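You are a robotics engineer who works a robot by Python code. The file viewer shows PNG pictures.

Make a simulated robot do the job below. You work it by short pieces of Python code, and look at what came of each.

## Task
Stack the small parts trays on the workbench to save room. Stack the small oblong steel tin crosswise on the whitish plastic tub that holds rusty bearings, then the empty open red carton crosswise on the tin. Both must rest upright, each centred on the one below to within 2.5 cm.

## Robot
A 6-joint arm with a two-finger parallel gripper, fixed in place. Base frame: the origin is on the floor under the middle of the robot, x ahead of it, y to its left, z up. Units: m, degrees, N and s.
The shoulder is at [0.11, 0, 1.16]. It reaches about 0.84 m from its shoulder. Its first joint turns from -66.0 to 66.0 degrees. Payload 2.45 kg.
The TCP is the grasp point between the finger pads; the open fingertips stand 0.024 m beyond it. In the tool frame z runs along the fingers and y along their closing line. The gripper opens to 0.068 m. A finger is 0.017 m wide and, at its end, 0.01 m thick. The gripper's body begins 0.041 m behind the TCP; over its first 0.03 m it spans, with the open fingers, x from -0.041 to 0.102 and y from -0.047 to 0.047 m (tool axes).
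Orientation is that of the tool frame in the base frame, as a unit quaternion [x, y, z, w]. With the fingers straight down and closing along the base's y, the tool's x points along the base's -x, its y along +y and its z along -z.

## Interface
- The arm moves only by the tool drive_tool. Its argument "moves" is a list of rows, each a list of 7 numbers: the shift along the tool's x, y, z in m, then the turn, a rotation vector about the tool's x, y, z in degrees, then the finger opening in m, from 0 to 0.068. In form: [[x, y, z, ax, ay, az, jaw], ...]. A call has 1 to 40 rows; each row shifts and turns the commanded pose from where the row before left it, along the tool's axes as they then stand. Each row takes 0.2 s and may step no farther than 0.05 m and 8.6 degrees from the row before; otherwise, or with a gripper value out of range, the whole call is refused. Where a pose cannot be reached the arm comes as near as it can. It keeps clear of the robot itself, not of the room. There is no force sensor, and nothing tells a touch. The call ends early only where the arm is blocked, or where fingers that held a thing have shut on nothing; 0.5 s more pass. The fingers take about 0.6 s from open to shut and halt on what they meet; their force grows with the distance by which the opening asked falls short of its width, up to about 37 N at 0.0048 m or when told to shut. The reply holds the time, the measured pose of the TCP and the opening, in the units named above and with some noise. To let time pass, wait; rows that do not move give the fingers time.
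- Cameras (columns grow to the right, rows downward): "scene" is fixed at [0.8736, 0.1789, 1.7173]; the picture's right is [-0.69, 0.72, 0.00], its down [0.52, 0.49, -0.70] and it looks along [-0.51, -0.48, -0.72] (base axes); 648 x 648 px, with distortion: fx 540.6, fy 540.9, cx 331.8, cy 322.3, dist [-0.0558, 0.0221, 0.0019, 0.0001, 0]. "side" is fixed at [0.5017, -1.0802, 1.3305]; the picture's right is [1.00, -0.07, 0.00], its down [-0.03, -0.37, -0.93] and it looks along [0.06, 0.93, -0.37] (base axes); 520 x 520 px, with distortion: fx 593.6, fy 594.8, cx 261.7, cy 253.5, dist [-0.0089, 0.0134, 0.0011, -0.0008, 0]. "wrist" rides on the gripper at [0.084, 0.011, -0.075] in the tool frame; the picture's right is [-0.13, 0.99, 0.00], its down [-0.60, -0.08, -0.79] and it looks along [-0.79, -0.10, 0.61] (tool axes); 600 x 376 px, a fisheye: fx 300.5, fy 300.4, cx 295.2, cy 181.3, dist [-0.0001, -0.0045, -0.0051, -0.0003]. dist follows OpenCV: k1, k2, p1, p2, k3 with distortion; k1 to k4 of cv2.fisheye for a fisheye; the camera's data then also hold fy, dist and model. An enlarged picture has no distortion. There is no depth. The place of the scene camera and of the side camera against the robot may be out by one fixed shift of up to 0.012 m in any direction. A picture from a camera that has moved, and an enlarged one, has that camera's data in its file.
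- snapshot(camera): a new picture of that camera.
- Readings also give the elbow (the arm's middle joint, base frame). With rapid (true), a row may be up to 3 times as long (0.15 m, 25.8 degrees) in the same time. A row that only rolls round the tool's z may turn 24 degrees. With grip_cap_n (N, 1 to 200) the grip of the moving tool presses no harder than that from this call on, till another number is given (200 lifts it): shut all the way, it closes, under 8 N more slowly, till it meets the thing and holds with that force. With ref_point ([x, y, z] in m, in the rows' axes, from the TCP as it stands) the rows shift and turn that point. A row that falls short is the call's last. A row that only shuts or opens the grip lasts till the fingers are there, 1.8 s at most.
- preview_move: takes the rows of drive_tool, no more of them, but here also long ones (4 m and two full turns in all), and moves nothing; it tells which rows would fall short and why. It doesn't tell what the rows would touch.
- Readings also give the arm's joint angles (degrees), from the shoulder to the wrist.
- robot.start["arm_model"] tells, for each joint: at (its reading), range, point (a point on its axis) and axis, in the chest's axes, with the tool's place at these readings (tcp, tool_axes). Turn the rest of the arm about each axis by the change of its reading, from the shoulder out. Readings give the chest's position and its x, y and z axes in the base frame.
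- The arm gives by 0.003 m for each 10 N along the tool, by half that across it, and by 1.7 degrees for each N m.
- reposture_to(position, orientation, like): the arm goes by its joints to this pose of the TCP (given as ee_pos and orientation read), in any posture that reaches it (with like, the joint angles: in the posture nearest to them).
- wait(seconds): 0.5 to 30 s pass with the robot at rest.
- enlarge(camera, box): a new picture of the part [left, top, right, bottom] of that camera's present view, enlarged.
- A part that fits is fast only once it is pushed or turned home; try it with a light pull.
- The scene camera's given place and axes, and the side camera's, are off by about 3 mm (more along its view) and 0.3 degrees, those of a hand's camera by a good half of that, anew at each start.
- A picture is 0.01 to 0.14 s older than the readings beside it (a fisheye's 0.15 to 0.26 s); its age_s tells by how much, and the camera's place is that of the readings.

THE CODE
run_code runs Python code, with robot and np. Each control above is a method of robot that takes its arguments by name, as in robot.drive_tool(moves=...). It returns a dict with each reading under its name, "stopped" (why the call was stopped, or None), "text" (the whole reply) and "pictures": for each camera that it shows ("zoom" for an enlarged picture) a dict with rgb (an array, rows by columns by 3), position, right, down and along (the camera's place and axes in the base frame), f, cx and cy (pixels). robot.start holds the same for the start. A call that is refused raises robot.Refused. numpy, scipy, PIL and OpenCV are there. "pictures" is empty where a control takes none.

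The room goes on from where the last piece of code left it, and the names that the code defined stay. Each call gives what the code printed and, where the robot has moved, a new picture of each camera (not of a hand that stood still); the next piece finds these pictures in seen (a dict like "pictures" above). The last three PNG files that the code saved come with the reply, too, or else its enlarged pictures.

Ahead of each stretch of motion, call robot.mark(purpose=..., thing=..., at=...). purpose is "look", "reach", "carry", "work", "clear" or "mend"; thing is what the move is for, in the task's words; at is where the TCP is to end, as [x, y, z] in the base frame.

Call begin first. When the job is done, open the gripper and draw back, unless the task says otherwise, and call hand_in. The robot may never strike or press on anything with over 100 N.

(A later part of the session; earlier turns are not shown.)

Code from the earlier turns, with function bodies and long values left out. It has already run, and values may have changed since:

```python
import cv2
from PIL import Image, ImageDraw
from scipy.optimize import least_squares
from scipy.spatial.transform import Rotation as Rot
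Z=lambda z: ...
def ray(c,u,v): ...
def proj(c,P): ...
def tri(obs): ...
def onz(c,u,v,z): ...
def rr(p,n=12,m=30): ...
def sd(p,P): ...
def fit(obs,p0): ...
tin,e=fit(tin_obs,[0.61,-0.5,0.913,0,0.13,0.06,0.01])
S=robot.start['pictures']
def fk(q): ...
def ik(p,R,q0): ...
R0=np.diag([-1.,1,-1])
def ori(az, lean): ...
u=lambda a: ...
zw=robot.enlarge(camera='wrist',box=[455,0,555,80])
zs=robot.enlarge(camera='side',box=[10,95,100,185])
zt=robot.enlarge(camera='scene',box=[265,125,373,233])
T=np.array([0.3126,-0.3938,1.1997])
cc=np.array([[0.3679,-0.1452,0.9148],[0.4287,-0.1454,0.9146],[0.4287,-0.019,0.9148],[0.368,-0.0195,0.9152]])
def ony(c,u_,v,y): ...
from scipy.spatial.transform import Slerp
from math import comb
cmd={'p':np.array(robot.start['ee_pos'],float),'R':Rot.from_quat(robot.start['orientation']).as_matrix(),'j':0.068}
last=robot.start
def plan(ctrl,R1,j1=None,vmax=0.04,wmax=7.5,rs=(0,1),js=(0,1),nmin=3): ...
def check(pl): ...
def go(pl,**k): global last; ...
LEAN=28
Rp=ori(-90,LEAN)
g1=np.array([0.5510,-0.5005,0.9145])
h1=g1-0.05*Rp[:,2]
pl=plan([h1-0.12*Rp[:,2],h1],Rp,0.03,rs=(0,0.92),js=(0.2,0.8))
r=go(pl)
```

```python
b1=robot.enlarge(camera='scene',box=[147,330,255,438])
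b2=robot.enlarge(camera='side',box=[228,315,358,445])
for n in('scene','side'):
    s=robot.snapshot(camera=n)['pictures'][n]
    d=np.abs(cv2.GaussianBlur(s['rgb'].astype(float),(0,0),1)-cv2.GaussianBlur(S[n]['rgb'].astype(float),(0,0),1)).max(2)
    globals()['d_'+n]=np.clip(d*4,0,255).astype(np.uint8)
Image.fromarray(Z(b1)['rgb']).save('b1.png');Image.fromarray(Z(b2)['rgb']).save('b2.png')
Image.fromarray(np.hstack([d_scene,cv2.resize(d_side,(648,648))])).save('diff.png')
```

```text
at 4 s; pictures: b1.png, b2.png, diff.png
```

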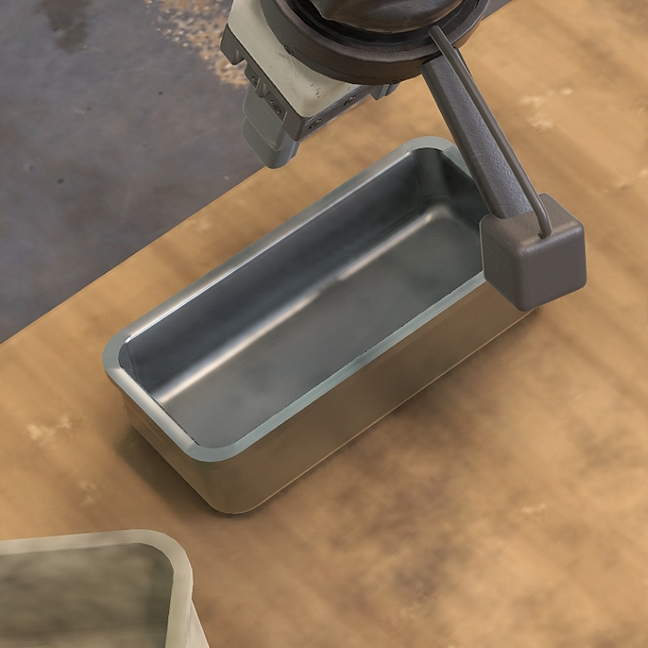

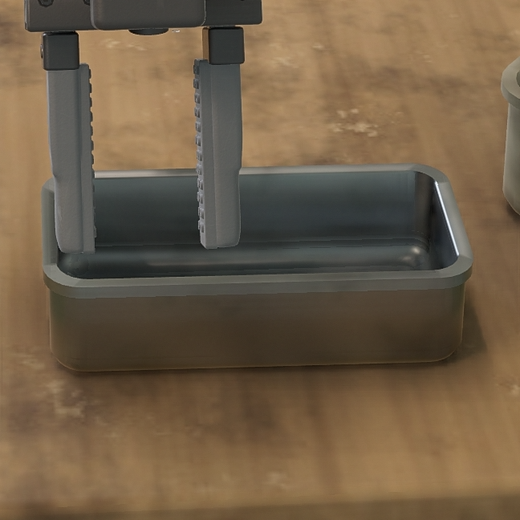

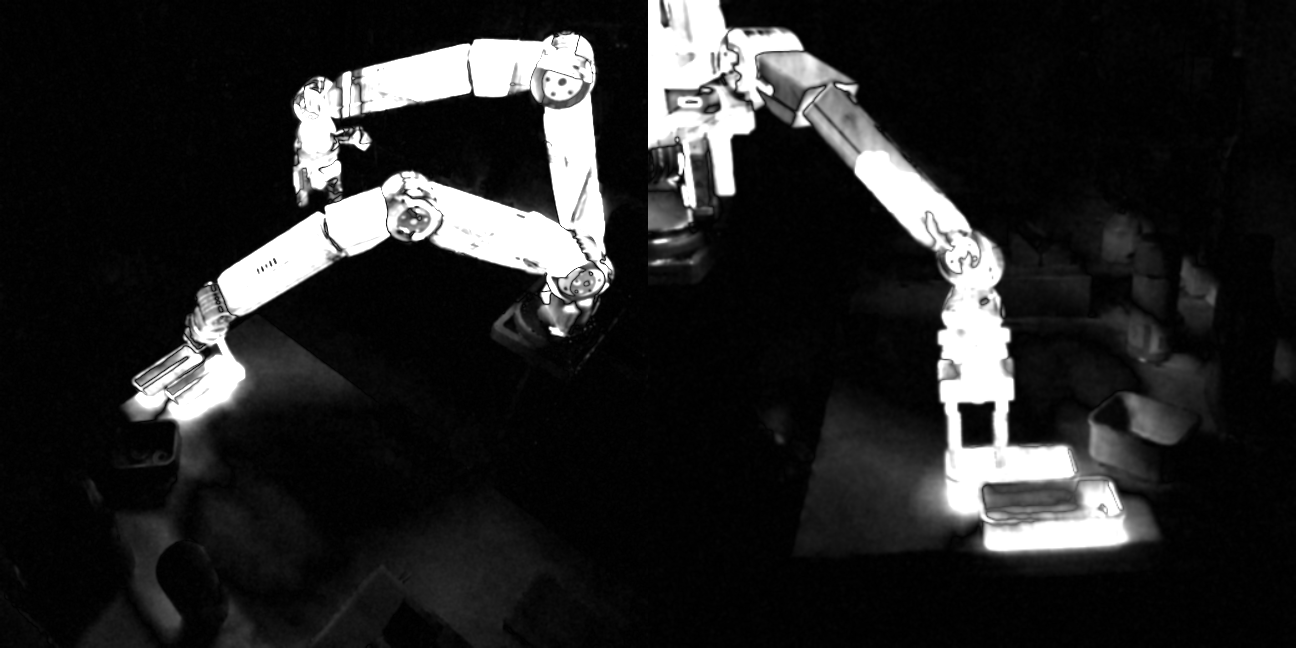

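```python
obs2=[(Z(b1),[(103,362),(114,338),(260,240),(408,142),(430,136),(452,143),(380,353),(228,457),(205,462),(185,453),(145,414),(110,378)]),
(Z(b2),[(42,192),(50,179),(140,170),(300,166),(405,164),(432,167),(448,180),(460,218),(472,258),(466,272),(445,278),(260,282),(80,286),(55,281),(44,268),(43,230)])]
tin2,e=fit(obs2,tin);print(tin2,np.degrees(tin2[3]),e)
W1=r['pictures']['wrist'] if 'wrist' in r['pictures'] else seen['wrist']
def overlay(c,curves,name,k=1):
    im=Image.fromarray(c['rgb']).resize((c['rgb'].shape[1]*k,c['rgb'].shape[0]*k),Image.BICUBIC);d=ImageDraw.Draw(im)
    for P,col in curves:
        q=(proj(c,P)+0.5)*k-0.5;d.line([tuple(x) for x in q]+[tuple(q[0])],fill=col,width=1)
    im.save(name)
def pose(r): return np.array(r['ee_pos']),Rot.from_quat(r['orientation']).as_matrix()
def fingers(r,off=np.zeros(3)):
    p,R=pose(r);w=r['grip_width']/2;out=[]
    for s in(-1,1):
        out.append(((R@np.array([[-.0085,s*w,.024],[.0085,s*w,.024],[.0085,s*(w+.01),.024],[-.0085,s*(w+.01),.024]]).T).T+p-off,'yellow'))
    return out
OFF=np.array([0.003,-0.003,0.002])
overlay(W1,[(rr(tin2),'red'),(rr(tin2)+OFF,'lime')]+fingers(r),'o1.png',2)
overlay(Z(b1),[(rr(tin2),'red')]+fingers(r,OFF),'o2.png',2)
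overlay(Z(b2),[(rr(tin2),'red')]+fingers(r,OFF),'o3.png',2)
```

```text
[ 0.5835 -0.4397  0.9129 -0.0247  0.1332  0.0652  0.0112] -1.4174638020327055 0.00030778892299332394
at 4 s; pictures: o1.png, o2.png, o3.png
```

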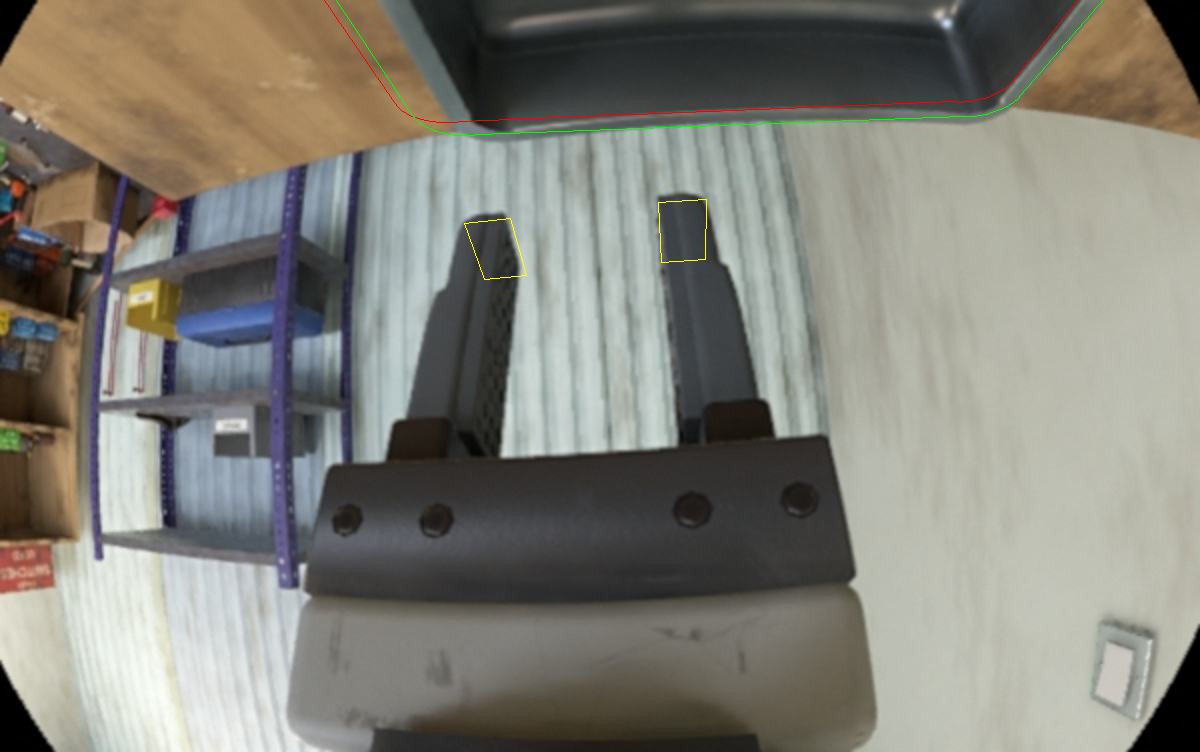

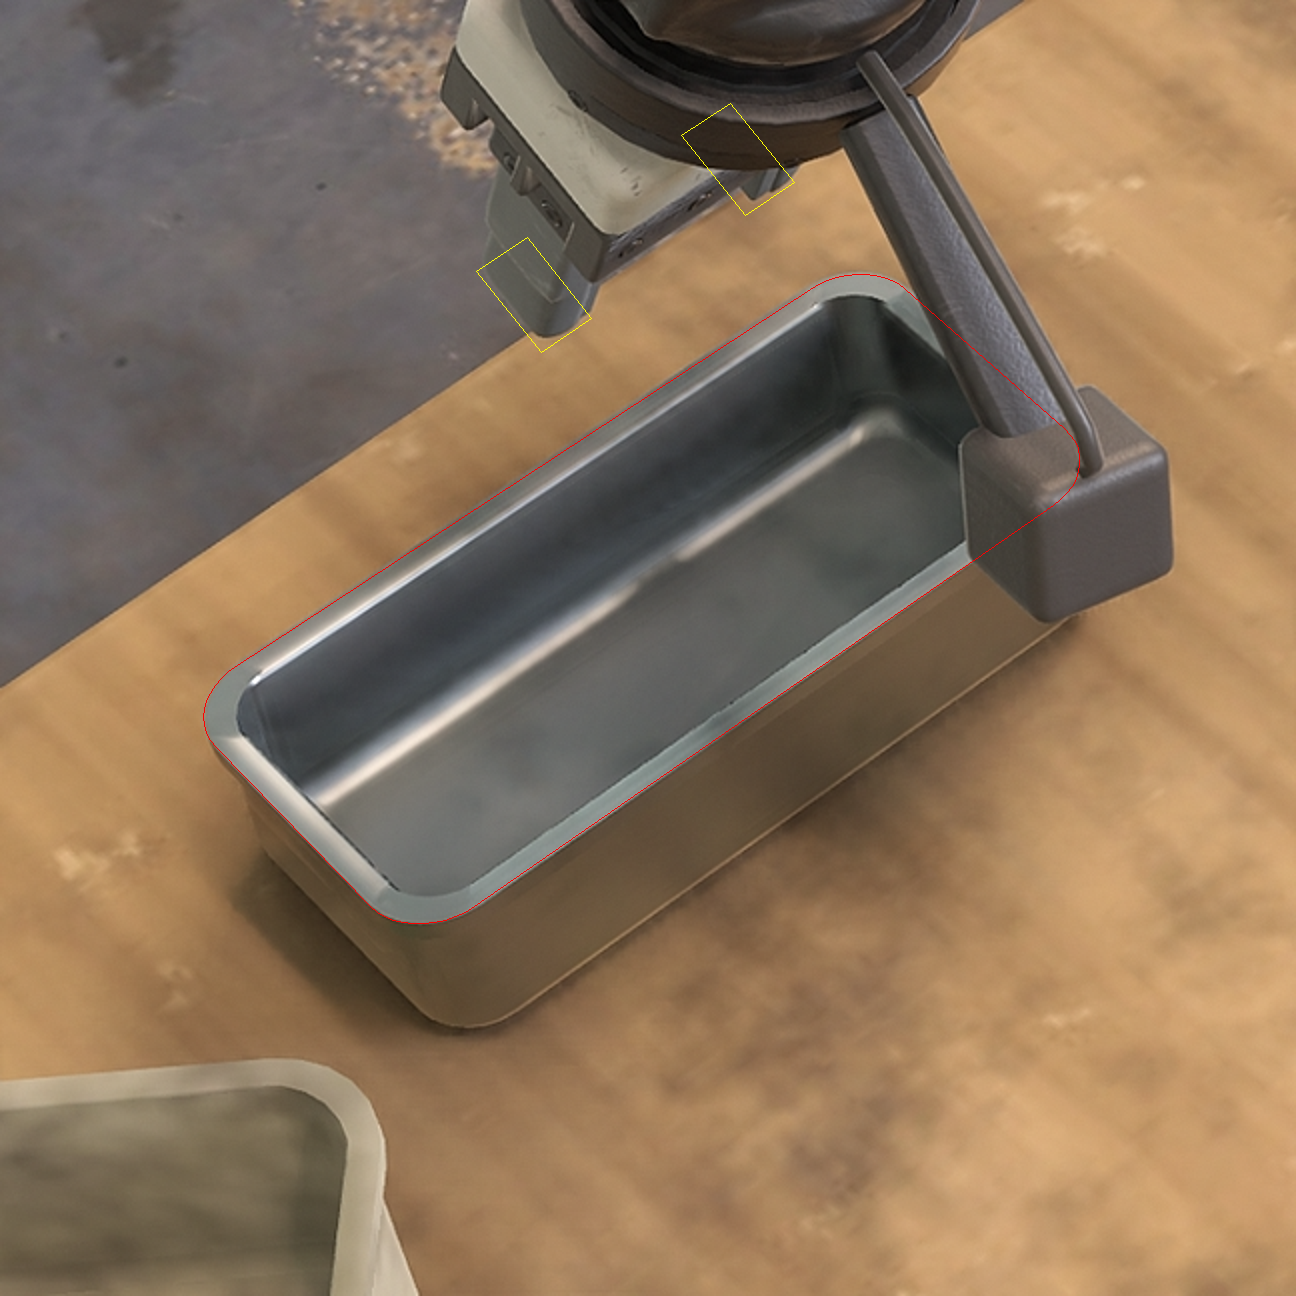

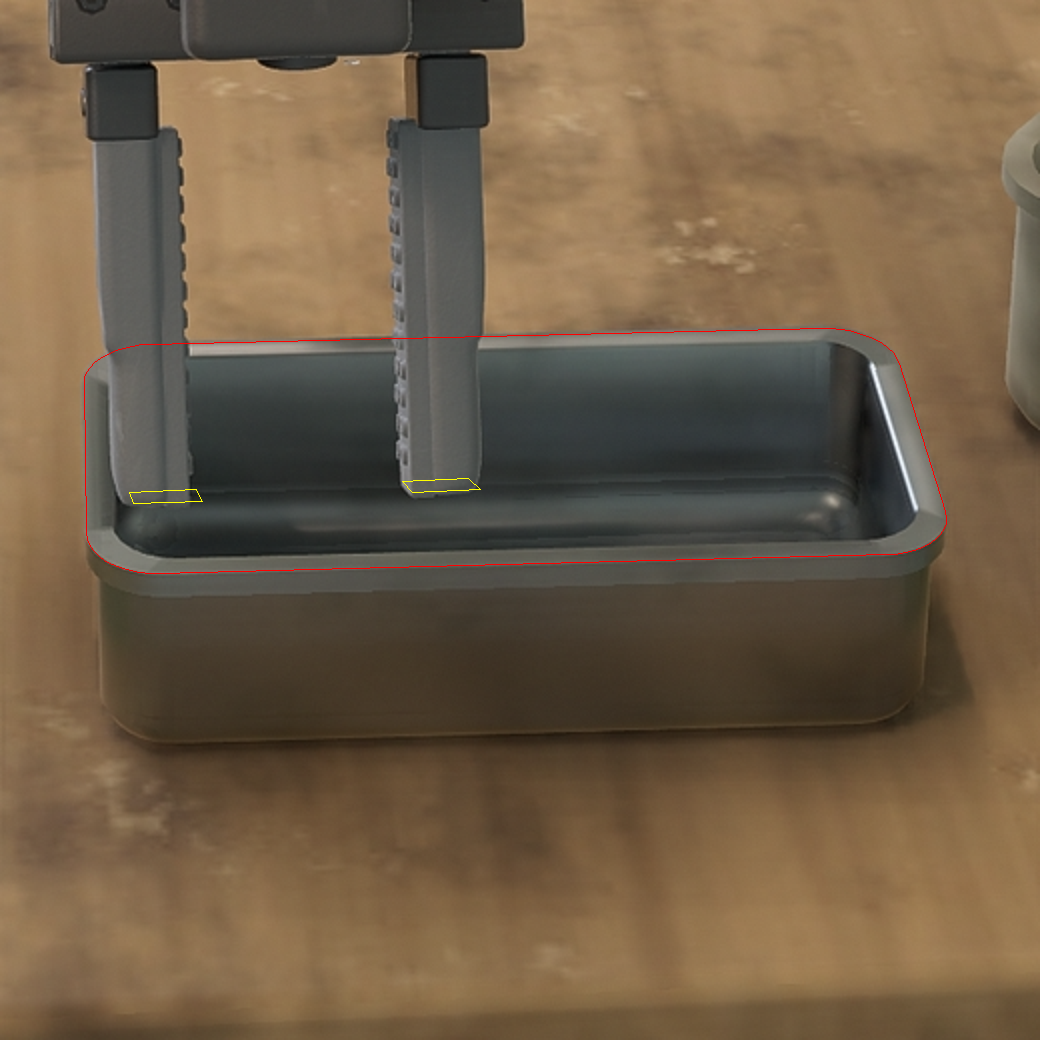

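```python
sw=robot.snapshot(camera='wrist');print(sw['text']);W2=sw['pictures']['wrist']
print({k:v for k,v in W1.items() if k!='rgb'});print({k:v for k,v in W2.items() if k!='rgb'})
overlay(W2,[(rr(tin2),'red'),(rr(tin2)+OFF,'lime')]+fingers(r),'o1.png',2)
c1=robot.enlarge(camera='wrist',box=[170,0,370,140])
overlay(Z(c1),[(rr(tin2),'red'),(rr(tin2)+OFF,'lime')]+fingers(r),'o2.png',1)
b3=robot.enlarge(camera='side',box=[228,315,358,445])
overlay(Z(b3),[(rr(tin2),'red')]+fingers(r,OFF),'o3.png',1)
```

```text
taken
{'position': array([ 0.5621, -0.3661,  0.9851]), 'right': array([ 0.9919, -0.1114,  0.0614]), 'down': array([-0.0791, -0.1626,  0.9835]), 'along': array([-0.0996, -0.9804, -0.1701]), 'f': 300.5, 'cx': 295.2, 'cy': 181.3, 'fy': 300.4, 'dist': array([-0.0001, -0.0045, -0.0051, -0.0003]), 'model': 'fisheye', 'age_s': 0.192}
{'position': array([ 0.5621, -0.3661,  0.9851]), 'right': array([ 0.9919, -0.1114,  0.0614]), 'down': array([-0.0791, -0.1626,  0.9835]), 'along': array([-0.0996, -0.9804, -0.1701]), 'f': 300.5, 'cx': 295.2, 'cy': 181.3, 'fy': 300.4, 'dist': array([-0.0001, -0.0045, -0.0051, -0.0003]), 'model': 'fisheye', 'age_s': 0.192}
at 4 s; pictures: o1.png, o2.png, o3.png
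```

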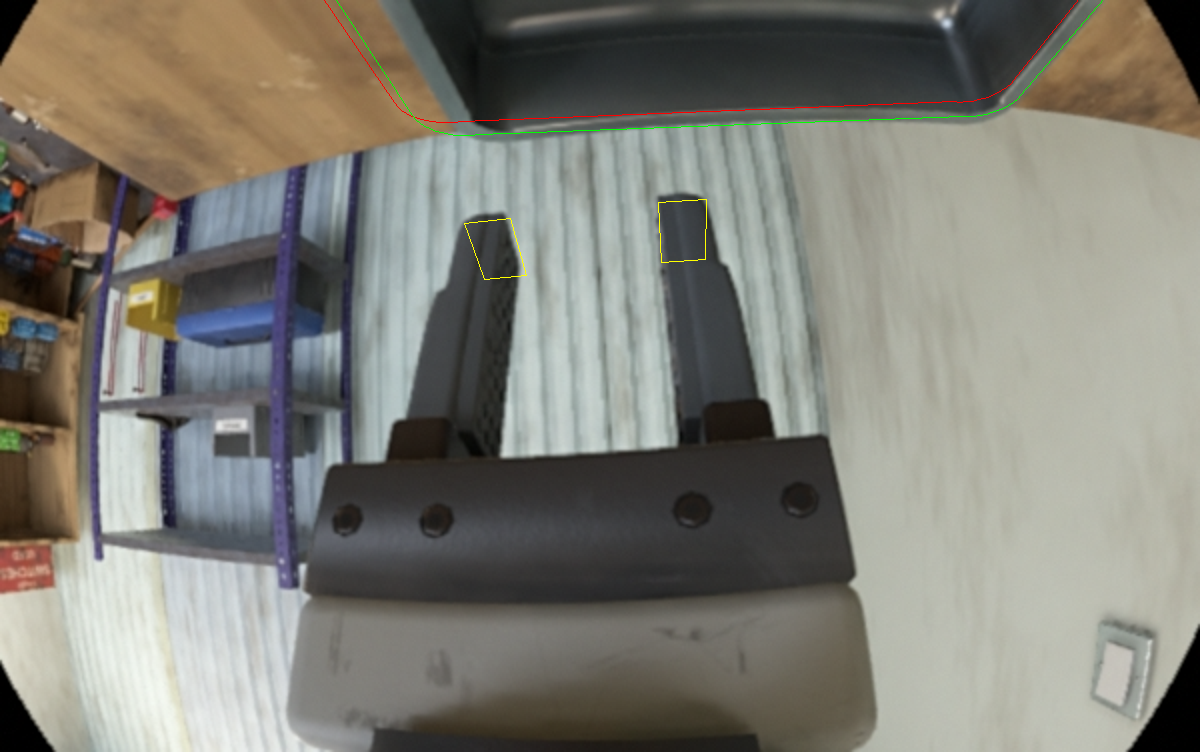

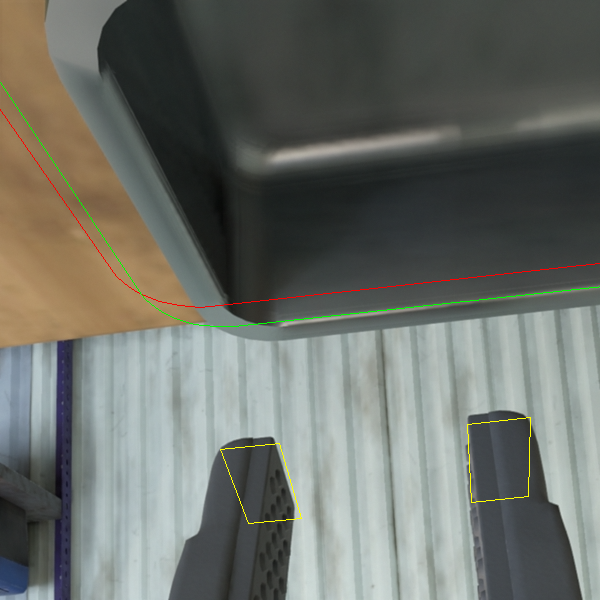

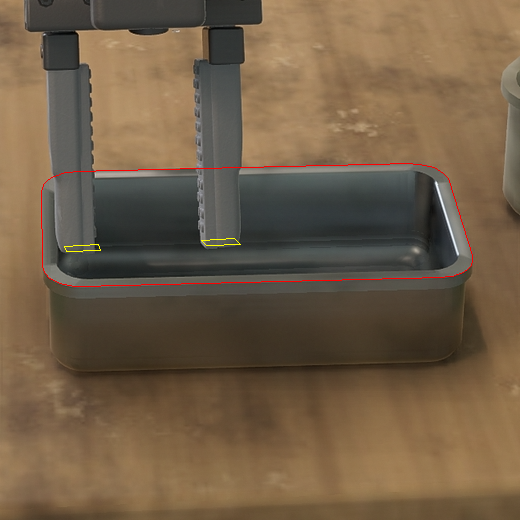

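```python
obsw=[(Z(c1),[(46,25),(58,72),(128,195),(198,315),(230,335),(280,340),(440,324),(595,308)]),(W2,[(450,60.5),(485,61),(503,56),(530,27),(550,3)])]
def fitpose(obs,p0,fixz=False):
    def mk(x):
        p=np.array(p0,float);p[[0,1,3]]=x[:3]
        if not fixz:p[2]=x[3]
        return p
    f=lambda x:[sd(mk(x),onz(c,u_,v,mk(x)[2])) for c,pts in obs for u_,v in pts]
    rs=least_squares(f,[p0[0],p0[1],p0[3]]+([] if fixz else [p0[2]]));return mk(rs.x),np.sqrt(np.mean(rs.fun**2))
print(fitpose(obsw,tin2))
rw=robot.wait(seconds=1.0);print(rw['text'])
W3=robot.snapshot(camera='wrist')['pictures']['wrist']
overlay(W3,[(rr(tin2),'red'),(rr(tin2)+OFF,'lime')]+fingers(rw),'o1.png',2)
b4=robot.enlarge(camera='scene',box=[147,330,255,438])
overlay(Z(b4),[(rr(tin2),'red')],'o2.png',1)
b3=robot.enlarge(camera='side',box=[228,315,358,445])
overlay(Z(b3),[(rr(tin2),'red')],'o3.png',1)
```

```text
(array([ 0.5911, -0.4525,  0.9118, -0.0033,  0.1332,  0.0652,  0.0112]), np.float64(0.0004518484552421448))
t: 5.0
ee_pos: [0.5509, -0.4758, 0.9584]
orientation: [0.686, 0.687, -0.17, 0.172]
grip_width: 0.0309
joint angles: [41.7, 61.3, 0.0, 63.4, -32.3, 40.5, 70.3]
elbow: [0.329, -0.1937, 1.2871]
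chest position: [0.1089, -0.0001, 1.1591]
chest axes: [[1.0, 0.0, 0.0], [0.0, 1.0, 0.0], [0.0, 0.0, 1.0]]
at 5 s; pictures: scene, wrist, side, o1.png, o2.png, o3.png
```

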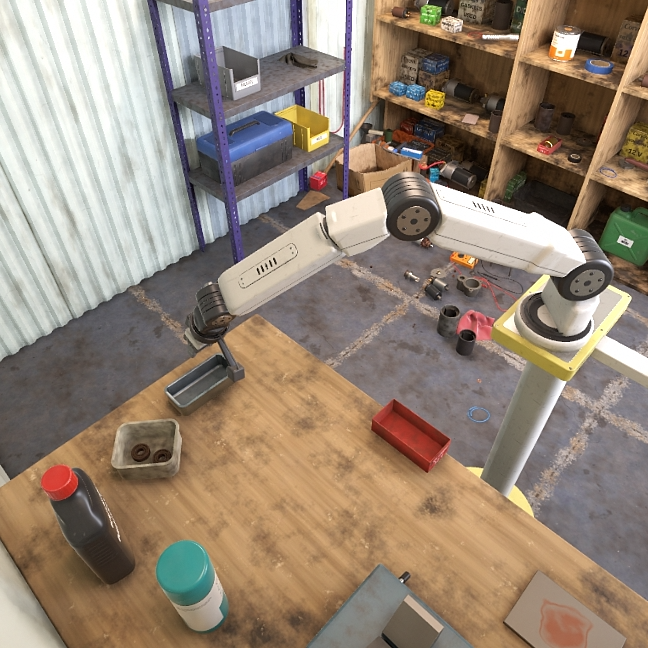

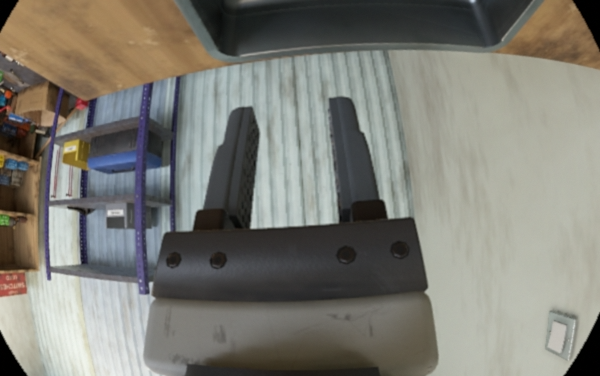

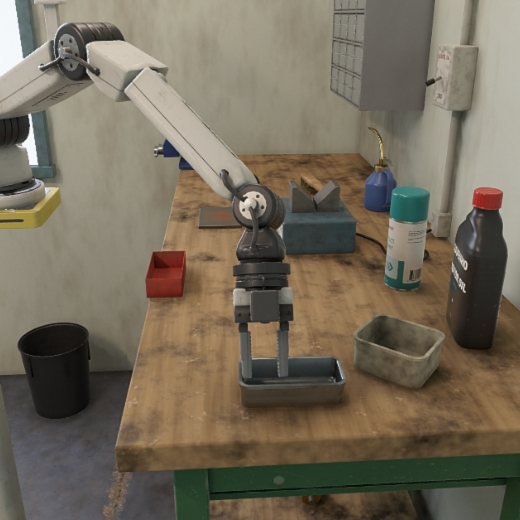

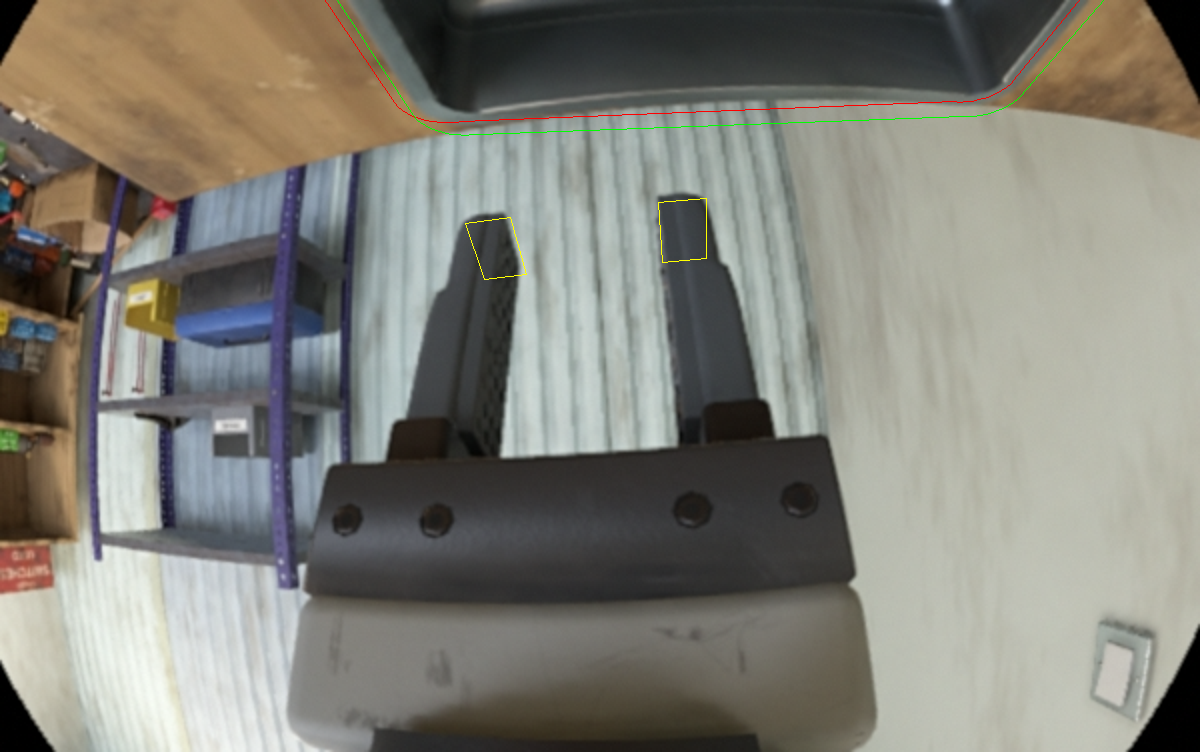

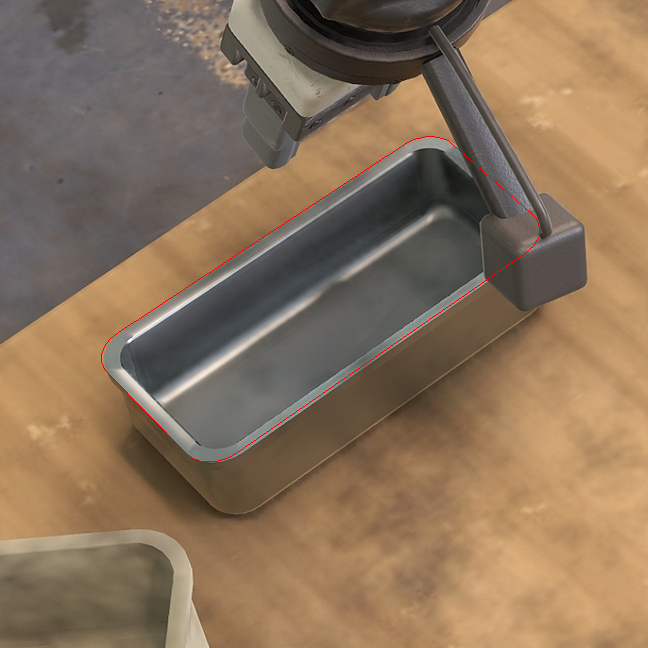

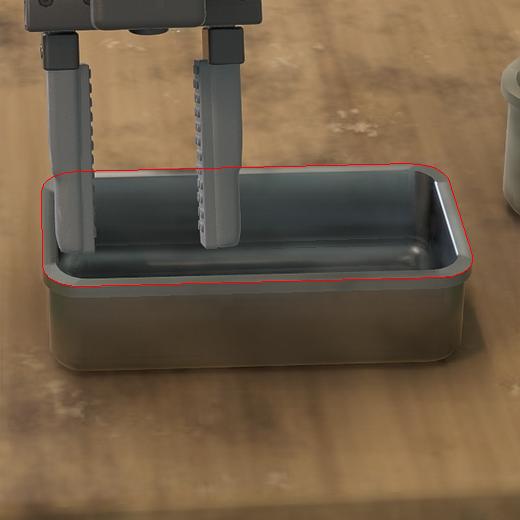

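```python
c2=robot.enlarge(camera='wrist',box=[140,0,340,120])
c3=robot.enlarge(camera='wrist',box=[380,0,580,120])
```

```text
at 5 s; pictures: 035_zoom.png, 036_zoom.png
```

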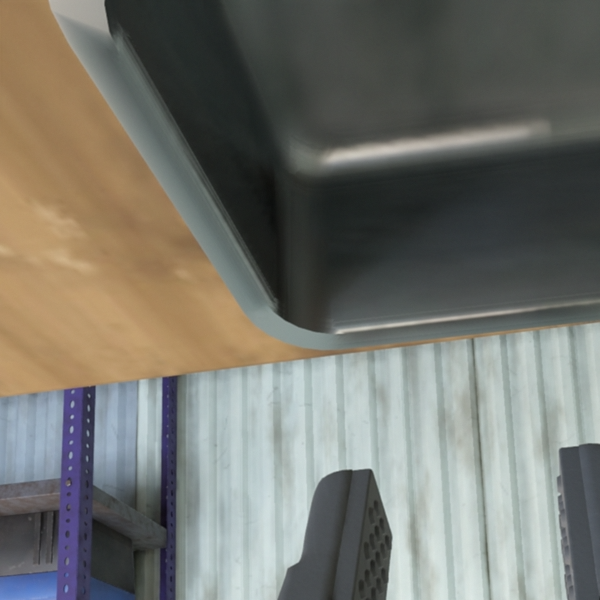

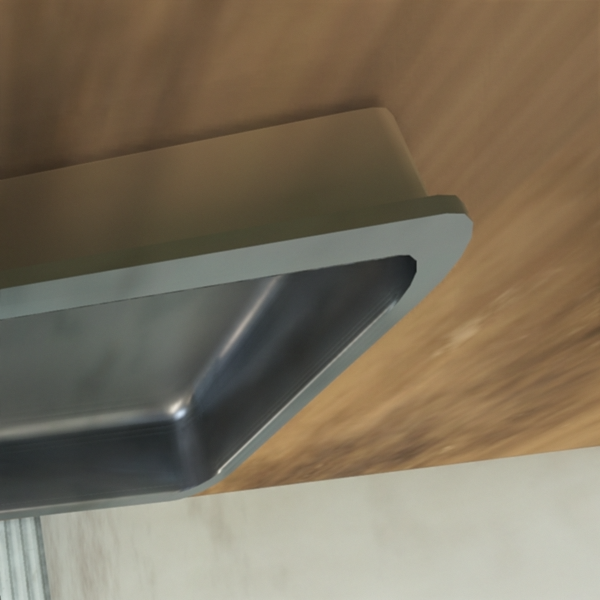

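```python
obsw=[(Z(c2),[(60,32),(150,172),(243,312),(280,342),(330,350),(460,336),(595,320)]),(Z(c3),[(5,288),(200,255),(400,220),(450,213),(472,225),(462,260),(340,375),(222,480),(185,496),(50,511)])]
tw,e=fitpose(obsw,tin2);print(tw,np.degrees(tw[3]),e,tw-tin2)
inner=[onz(Z(c2),*a,tw[2]) for a in[(118,28),(277,303)]]+[onz(Z(c3),*a,tw[2]) for a in[(5,318),(300,271)]]
print([sd(tw,P) for P in inner])
print(onz(Z(c3),5,178,tw[2]-0.033),onz(Z(c3),330,113,tw[2]-0.033))
```

```text
[ 0.5864 -0.4424  0.9122 -0.013   0.1332  0.0652  0.0112] -0.7425075890038512 0.0005162081819676395 [ 0.0029 -0.0027 -0.0006  0.0118  0.      0.      0.    ]
[np.float64(-0.005610455895500854), np.float64(-0.005645805074224231), np.float64(-0.004187171412784633), np.float64(-0.004668068893526337)]
[ 0.5776 -0.4128  0.8792] [ 0.637  -0.4139  0.8792]
at 5 s; pictures: none, as the robot has not moved
```

```python
tc=np.array([0.5865,-0.4422,0.9145]);th=-1.1
g1=tc-0.064*u(th)+0.0038*u(th+90)
Rp=ori(th-90,LEAN)
pl=plan([g1+[0,0.004,0.055],g1+[0,0.006,0.05],g1+[0,0.004,0.035],g1],Rp,vmax=0.018)
for p in pl['P']: print(p-g1)
robot.mark(purpose='reach',thing='small oblong steel tin',at=g1.tolist())
r=go(pl)
d1=robot.enlarge(camera='side',box=[205,310,355,430])
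d2=robot.enlarge(camera='wrist',box=[200,40,420,220])
```

```text
[ 0.025  -0.0346  0.0454]
[ 0.0168 -0.0218  0.0481]
[ 0.0074 -0.007   0.0492]
[0.0007 0.0031 0.0389]
[0.     0.0024 0.0215]
[0.     0.0007 0.0061]
[0. 0. 0.]
t: 6.8
ee_pos: [0.5213, -0.4379, 0.9141]
orientation: [0.694, 0.679, -0.172, 0.169]
grip_width: 0.0309
joint angles: [40.6, 59.3, 0.0, 76.8, -42.2, 32.5, 84.6]
elbow: [0.3304, -0.1879, 1.2974]
joints allow a turn about the tool's z of: [80.0, -250.0]
chest position: [0.1089, -0.0001, 1.1591]
chest axes: [[1.0, 0.0, 0.0], [0.0, 1.0, 0.0], [0.0, 0.0, 1.0]]
stopped None err [-0.0013 -0.0007 -0.0004] [ 0.1038 -0.0591 -0.1376]
at 7 s; pictures: scene, wrist, side, 038_zoom.png, 039_zoom.png
```

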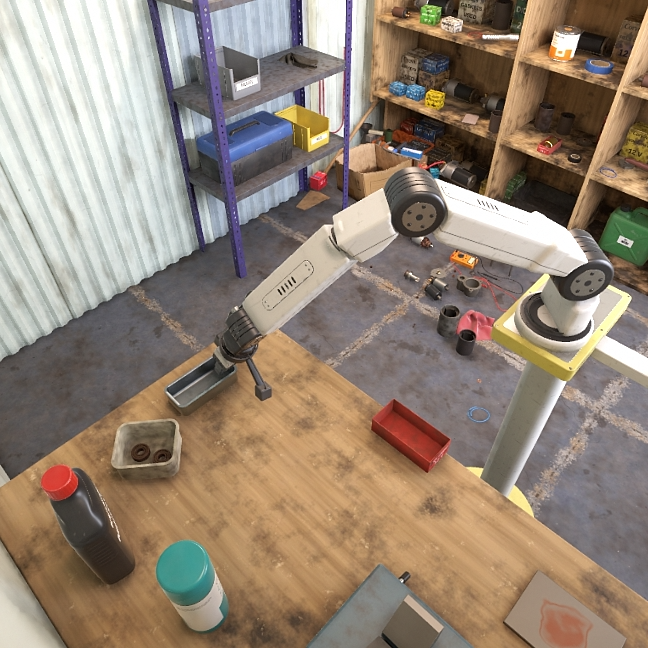

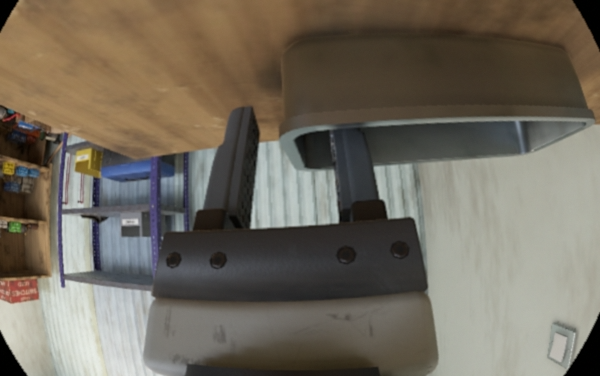

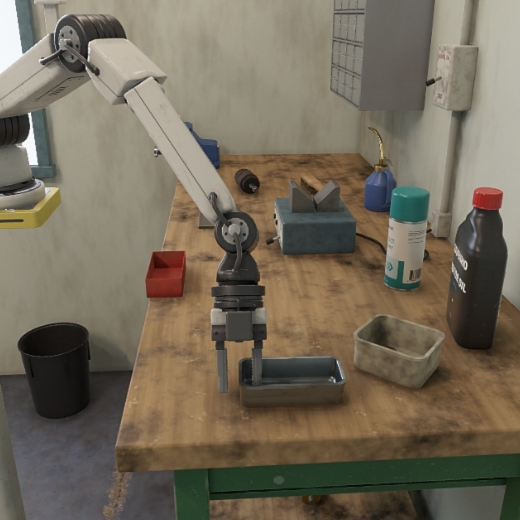

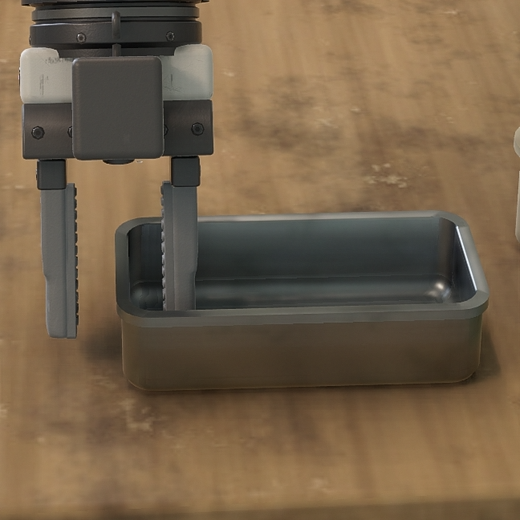

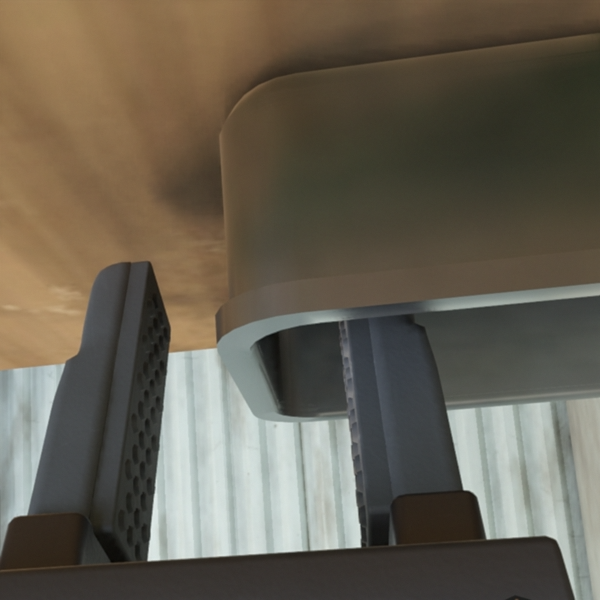

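```python
def grip(j,**k):
    global last
    r=robot.drive_tool(moves=[[0,0,0,0,0,0,j]],**k);last=r;cmd['j']=j;print(r['text']);return r
Wpre=robot.snapshot(camera='wrist')['pictures']['wrist']
r=grip(0.0)
Wg=robot.snapshot(camera='wrist')['pictures']['wrist'];rg=r
d1=robot.enlarge(camera='side',box=[205,310,355,430])
d2=robot.enlarge(camera='wrist',box=[200,40,420,220])
d3=robot.enlarge(camera='scene',box=[147,330,255,438])
overlay(Z(d1),[(rr(tin2),'red')],'o1.png');overlay(Z(d2),[],'o2.png');overlay(Z(d3),[(rr(tin2),'red')],'o3.png')
```

```text
t: 7.4
ee_pos: [0.5214, -0.4378, 0.9142]
orientation: [0.694, 0.679, -0.172, 0.169]
grip_width: 0.0023
joint angles: [40.6, 59.3, 0.0, 76.8, -42.3, 32.5, 84.6]
elbow: [0.3304, -0.1879, 1.2974]
joints allow a turn about the tool's z of: [80.0, -250.0]
chest position: [0.1089, -0.0001, 1.1591]
chest axes: [[1.0, 0.0, 0.0], [0.0, 1.0, 0.0], [0.0, 0.0, 1.0]]
at 7 s; pictures: scene, wrist, side, o1.png, o2.png, o3.png
```

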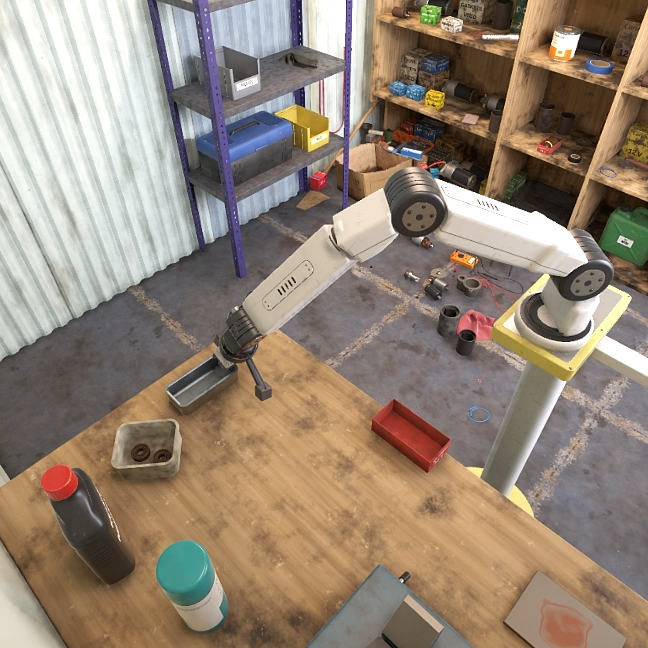

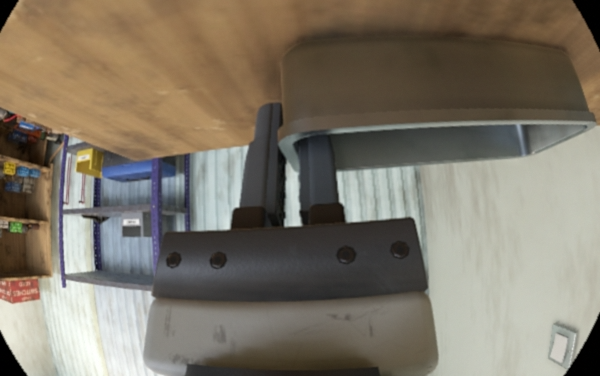

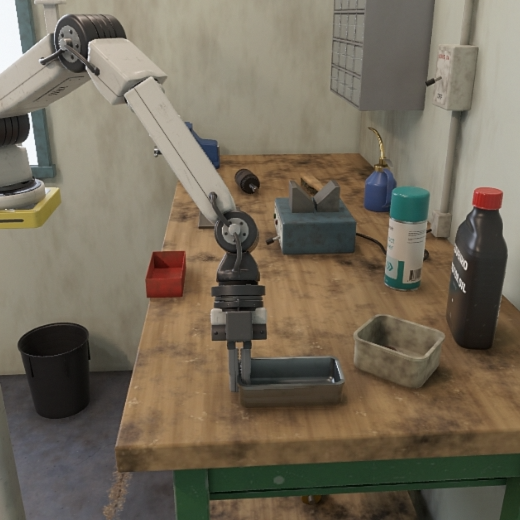

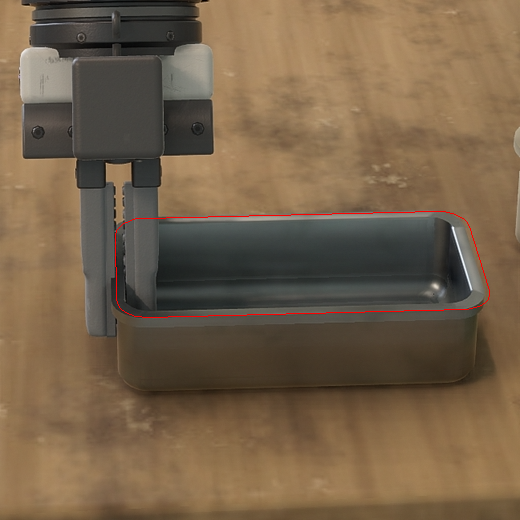

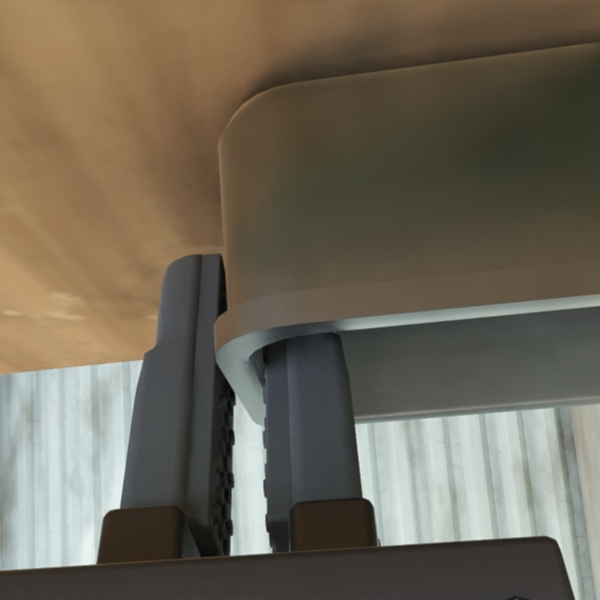

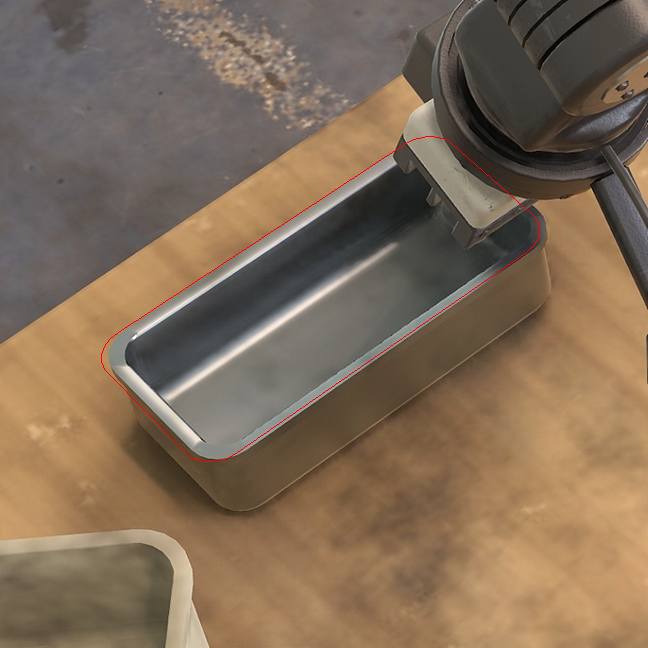

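```python
OFF=np.array([0.003,-0.003,0.0005])
tubT=np.array([0.7371,-0.3852,0.9272])+OFF; tubth=-40.4
pl_t=tubT-0.0635*u(tubth+90)+0.0035*u(tubth+180); pl_t[2]=0.9145+0.0477
robot.mark(purpose='carry',thing='small oblong steel tin',at=pl_t.tolist())
pl=plan([cmd['p']+[0,0,0.05],cmd['p']+[0.008,0,0.08]],Rp,vmax=0.022)
r=go(pl)
Wl=robot.snapshot(camera='wrist')['pictures']['wrist']
pg,Rg=pose(rg)
tin_g=tin2.copy();tin_g[0]-=0.0017;tin_g[1]+=0.0003
tin_tool=(rr(tin_g)+OFF-pg)@Rg
def held(r,pts,off=OFF):
    p,R=pose(r);return pts@R.T+p-off
d1=robot.enlarge(camera='side',box=[215,250,375,380])
d3=robot.enlarge(camera='scene',box=[120,300,250,430])
overlay(Z(d1),[(held(r,tin_tool),'red')],'o1.png');overlay(Z(d3),[(held(r,tin_tool),'red')],'o3.png')
```

```text
t: 8.9
ee_pos: [0.5303, -0.4367, 0.994]
orientation: [0.694, 0.678, -0.173, 0.169]
grip_width: 0.0023
joint angles: [40.0, 50.6, 0.0, 77.5, -35.3, 39.2, 76.5]
elbow: [0.3138, -0.1678, 1.3403]
joints allow a turn about the tool's z of: [90.0, -250.0]
chest position: [0.1089, -0.0001, 1.1591]
chest axes: [[1.0, 0.0, 0.0], [0.0, 1.0, 0.0], [0.0, 0.0, 1.0]]
stopped None err [-0.0003  0.0005 -0.0005] [ 0.0061  0.0008 -0.2365]
at 9 s; pictures: scene, wrist, side, o1.png, o3.png
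```

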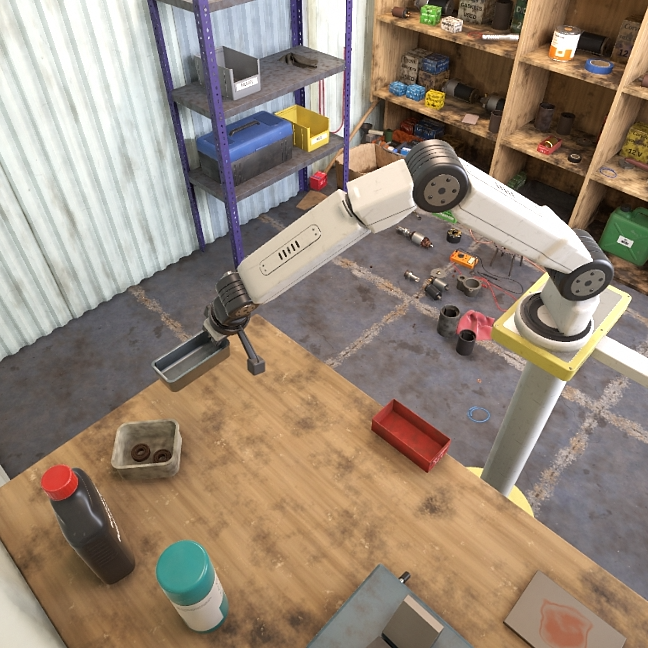

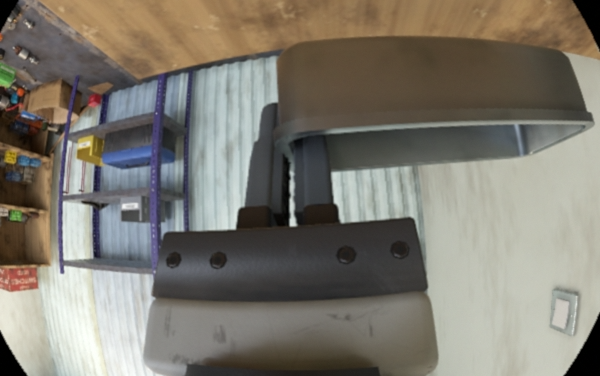

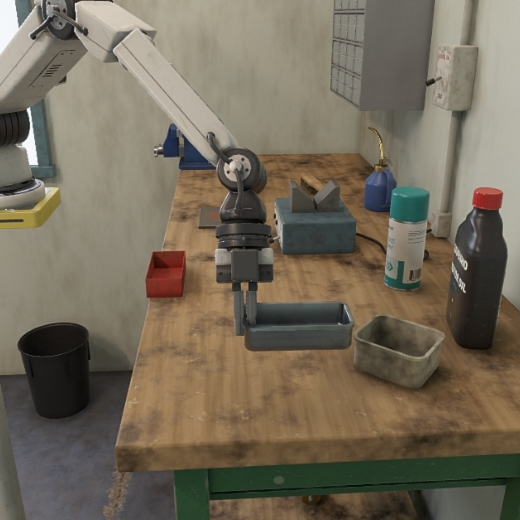

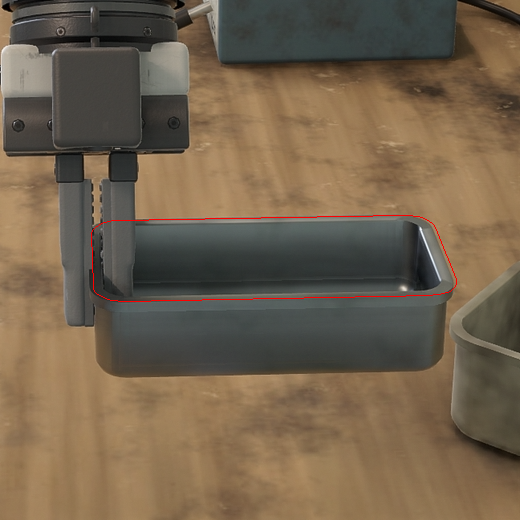

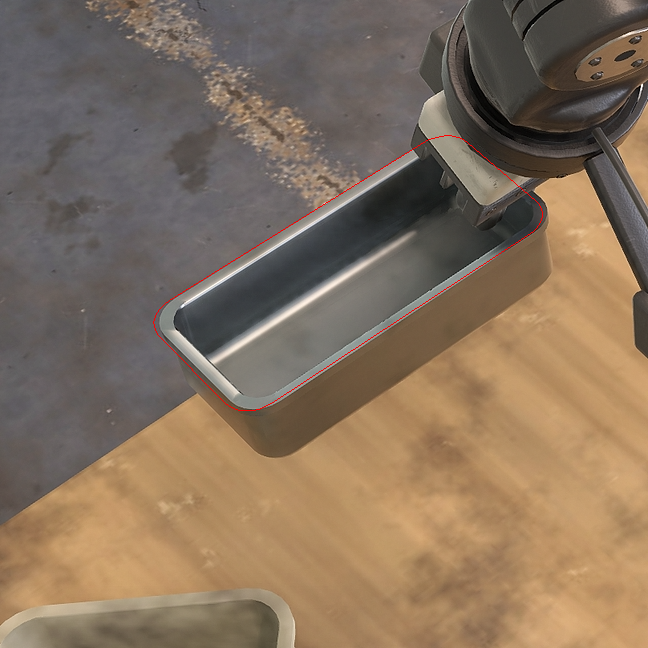

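```python
ct=tin_tool.mean(0);print(ct)
Rq=ori(tubth+0.3,LEAN)
pl_t=tubT-Rq@ct;pl_t[2]=pg[2]+0.0480;print(pl_t)
hov=pl_t+[0,0,0.012]
pl=plan([cmd['p']+[0.06,0,0.012],hov+[0,0,0.035],hov+[0,0,0.025],hov],Rq,vmax=0.025,wmax=7,rs=(0,0.92))
print(len(pl['rows']));print(robot.preview_move(moves=pl['rows'])['text'])
allp=np.vstack([tin_tool@R.T+p for p,R in zip(pl['P'],pl['Rs'])]);print(allp.min(0),allp.max(0))
robot.mark(purpose='carry',thing='small oblong steel tin',at=pl_t.tolist())
r=go(pl)
d1=robot.enlarge(camera='side',box=[320,265,470,405])
d3=robot.enlarge(camera='scene',box=[75,370,210,505])
tubF=np.array([0.7371,-0.3852,0.9272,-0.7091,0.1061,0.0908,0.0171])
overlay(Z(d1),[(held(r,tin_tool),'red'),(rr(tubF),'lime')],'o1.png',2);overlay(Z(d3),[(held(r,tin_tool),'red'),(rr(tubF),'lime')],'o3.png')
```

```text
[-0.0024  0.0634  0.0023]
[ 0.6968 -0.4347  0.9622]
11
every row is in reach
[ 0.5324 -0.4728  0.9732] [ 0.8035 -0.3209  1.0032]
t: 11.5
ee_pos: [0.6958, -0.4344, 0.973]
orientation: [0.333, 0.911, -0.084, 0.228]
grip_width: 0.0023
joint angles: [36.0, 74.9, 0.0, 34.4, -3.2, 42.7, 6.0]
elbow: [0.3617, -0.1848, 1.2155]
joints allow a turn about the tool's z of: [160.0, -170.0]
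chest position: [0.1089, -0.0001, 1.1591]
chest axes: [[1.0, 0.0, 0.0], [0.0, 1.0, 0.0], [0.0, 0.0, 1.0]]
stopped None err [-0.001   0.0003 -0.0012] [-0.1346 -0.0529 -0.0751]
at 11 s; pictures: scene, wrist, side, o1.png, o3.png
```

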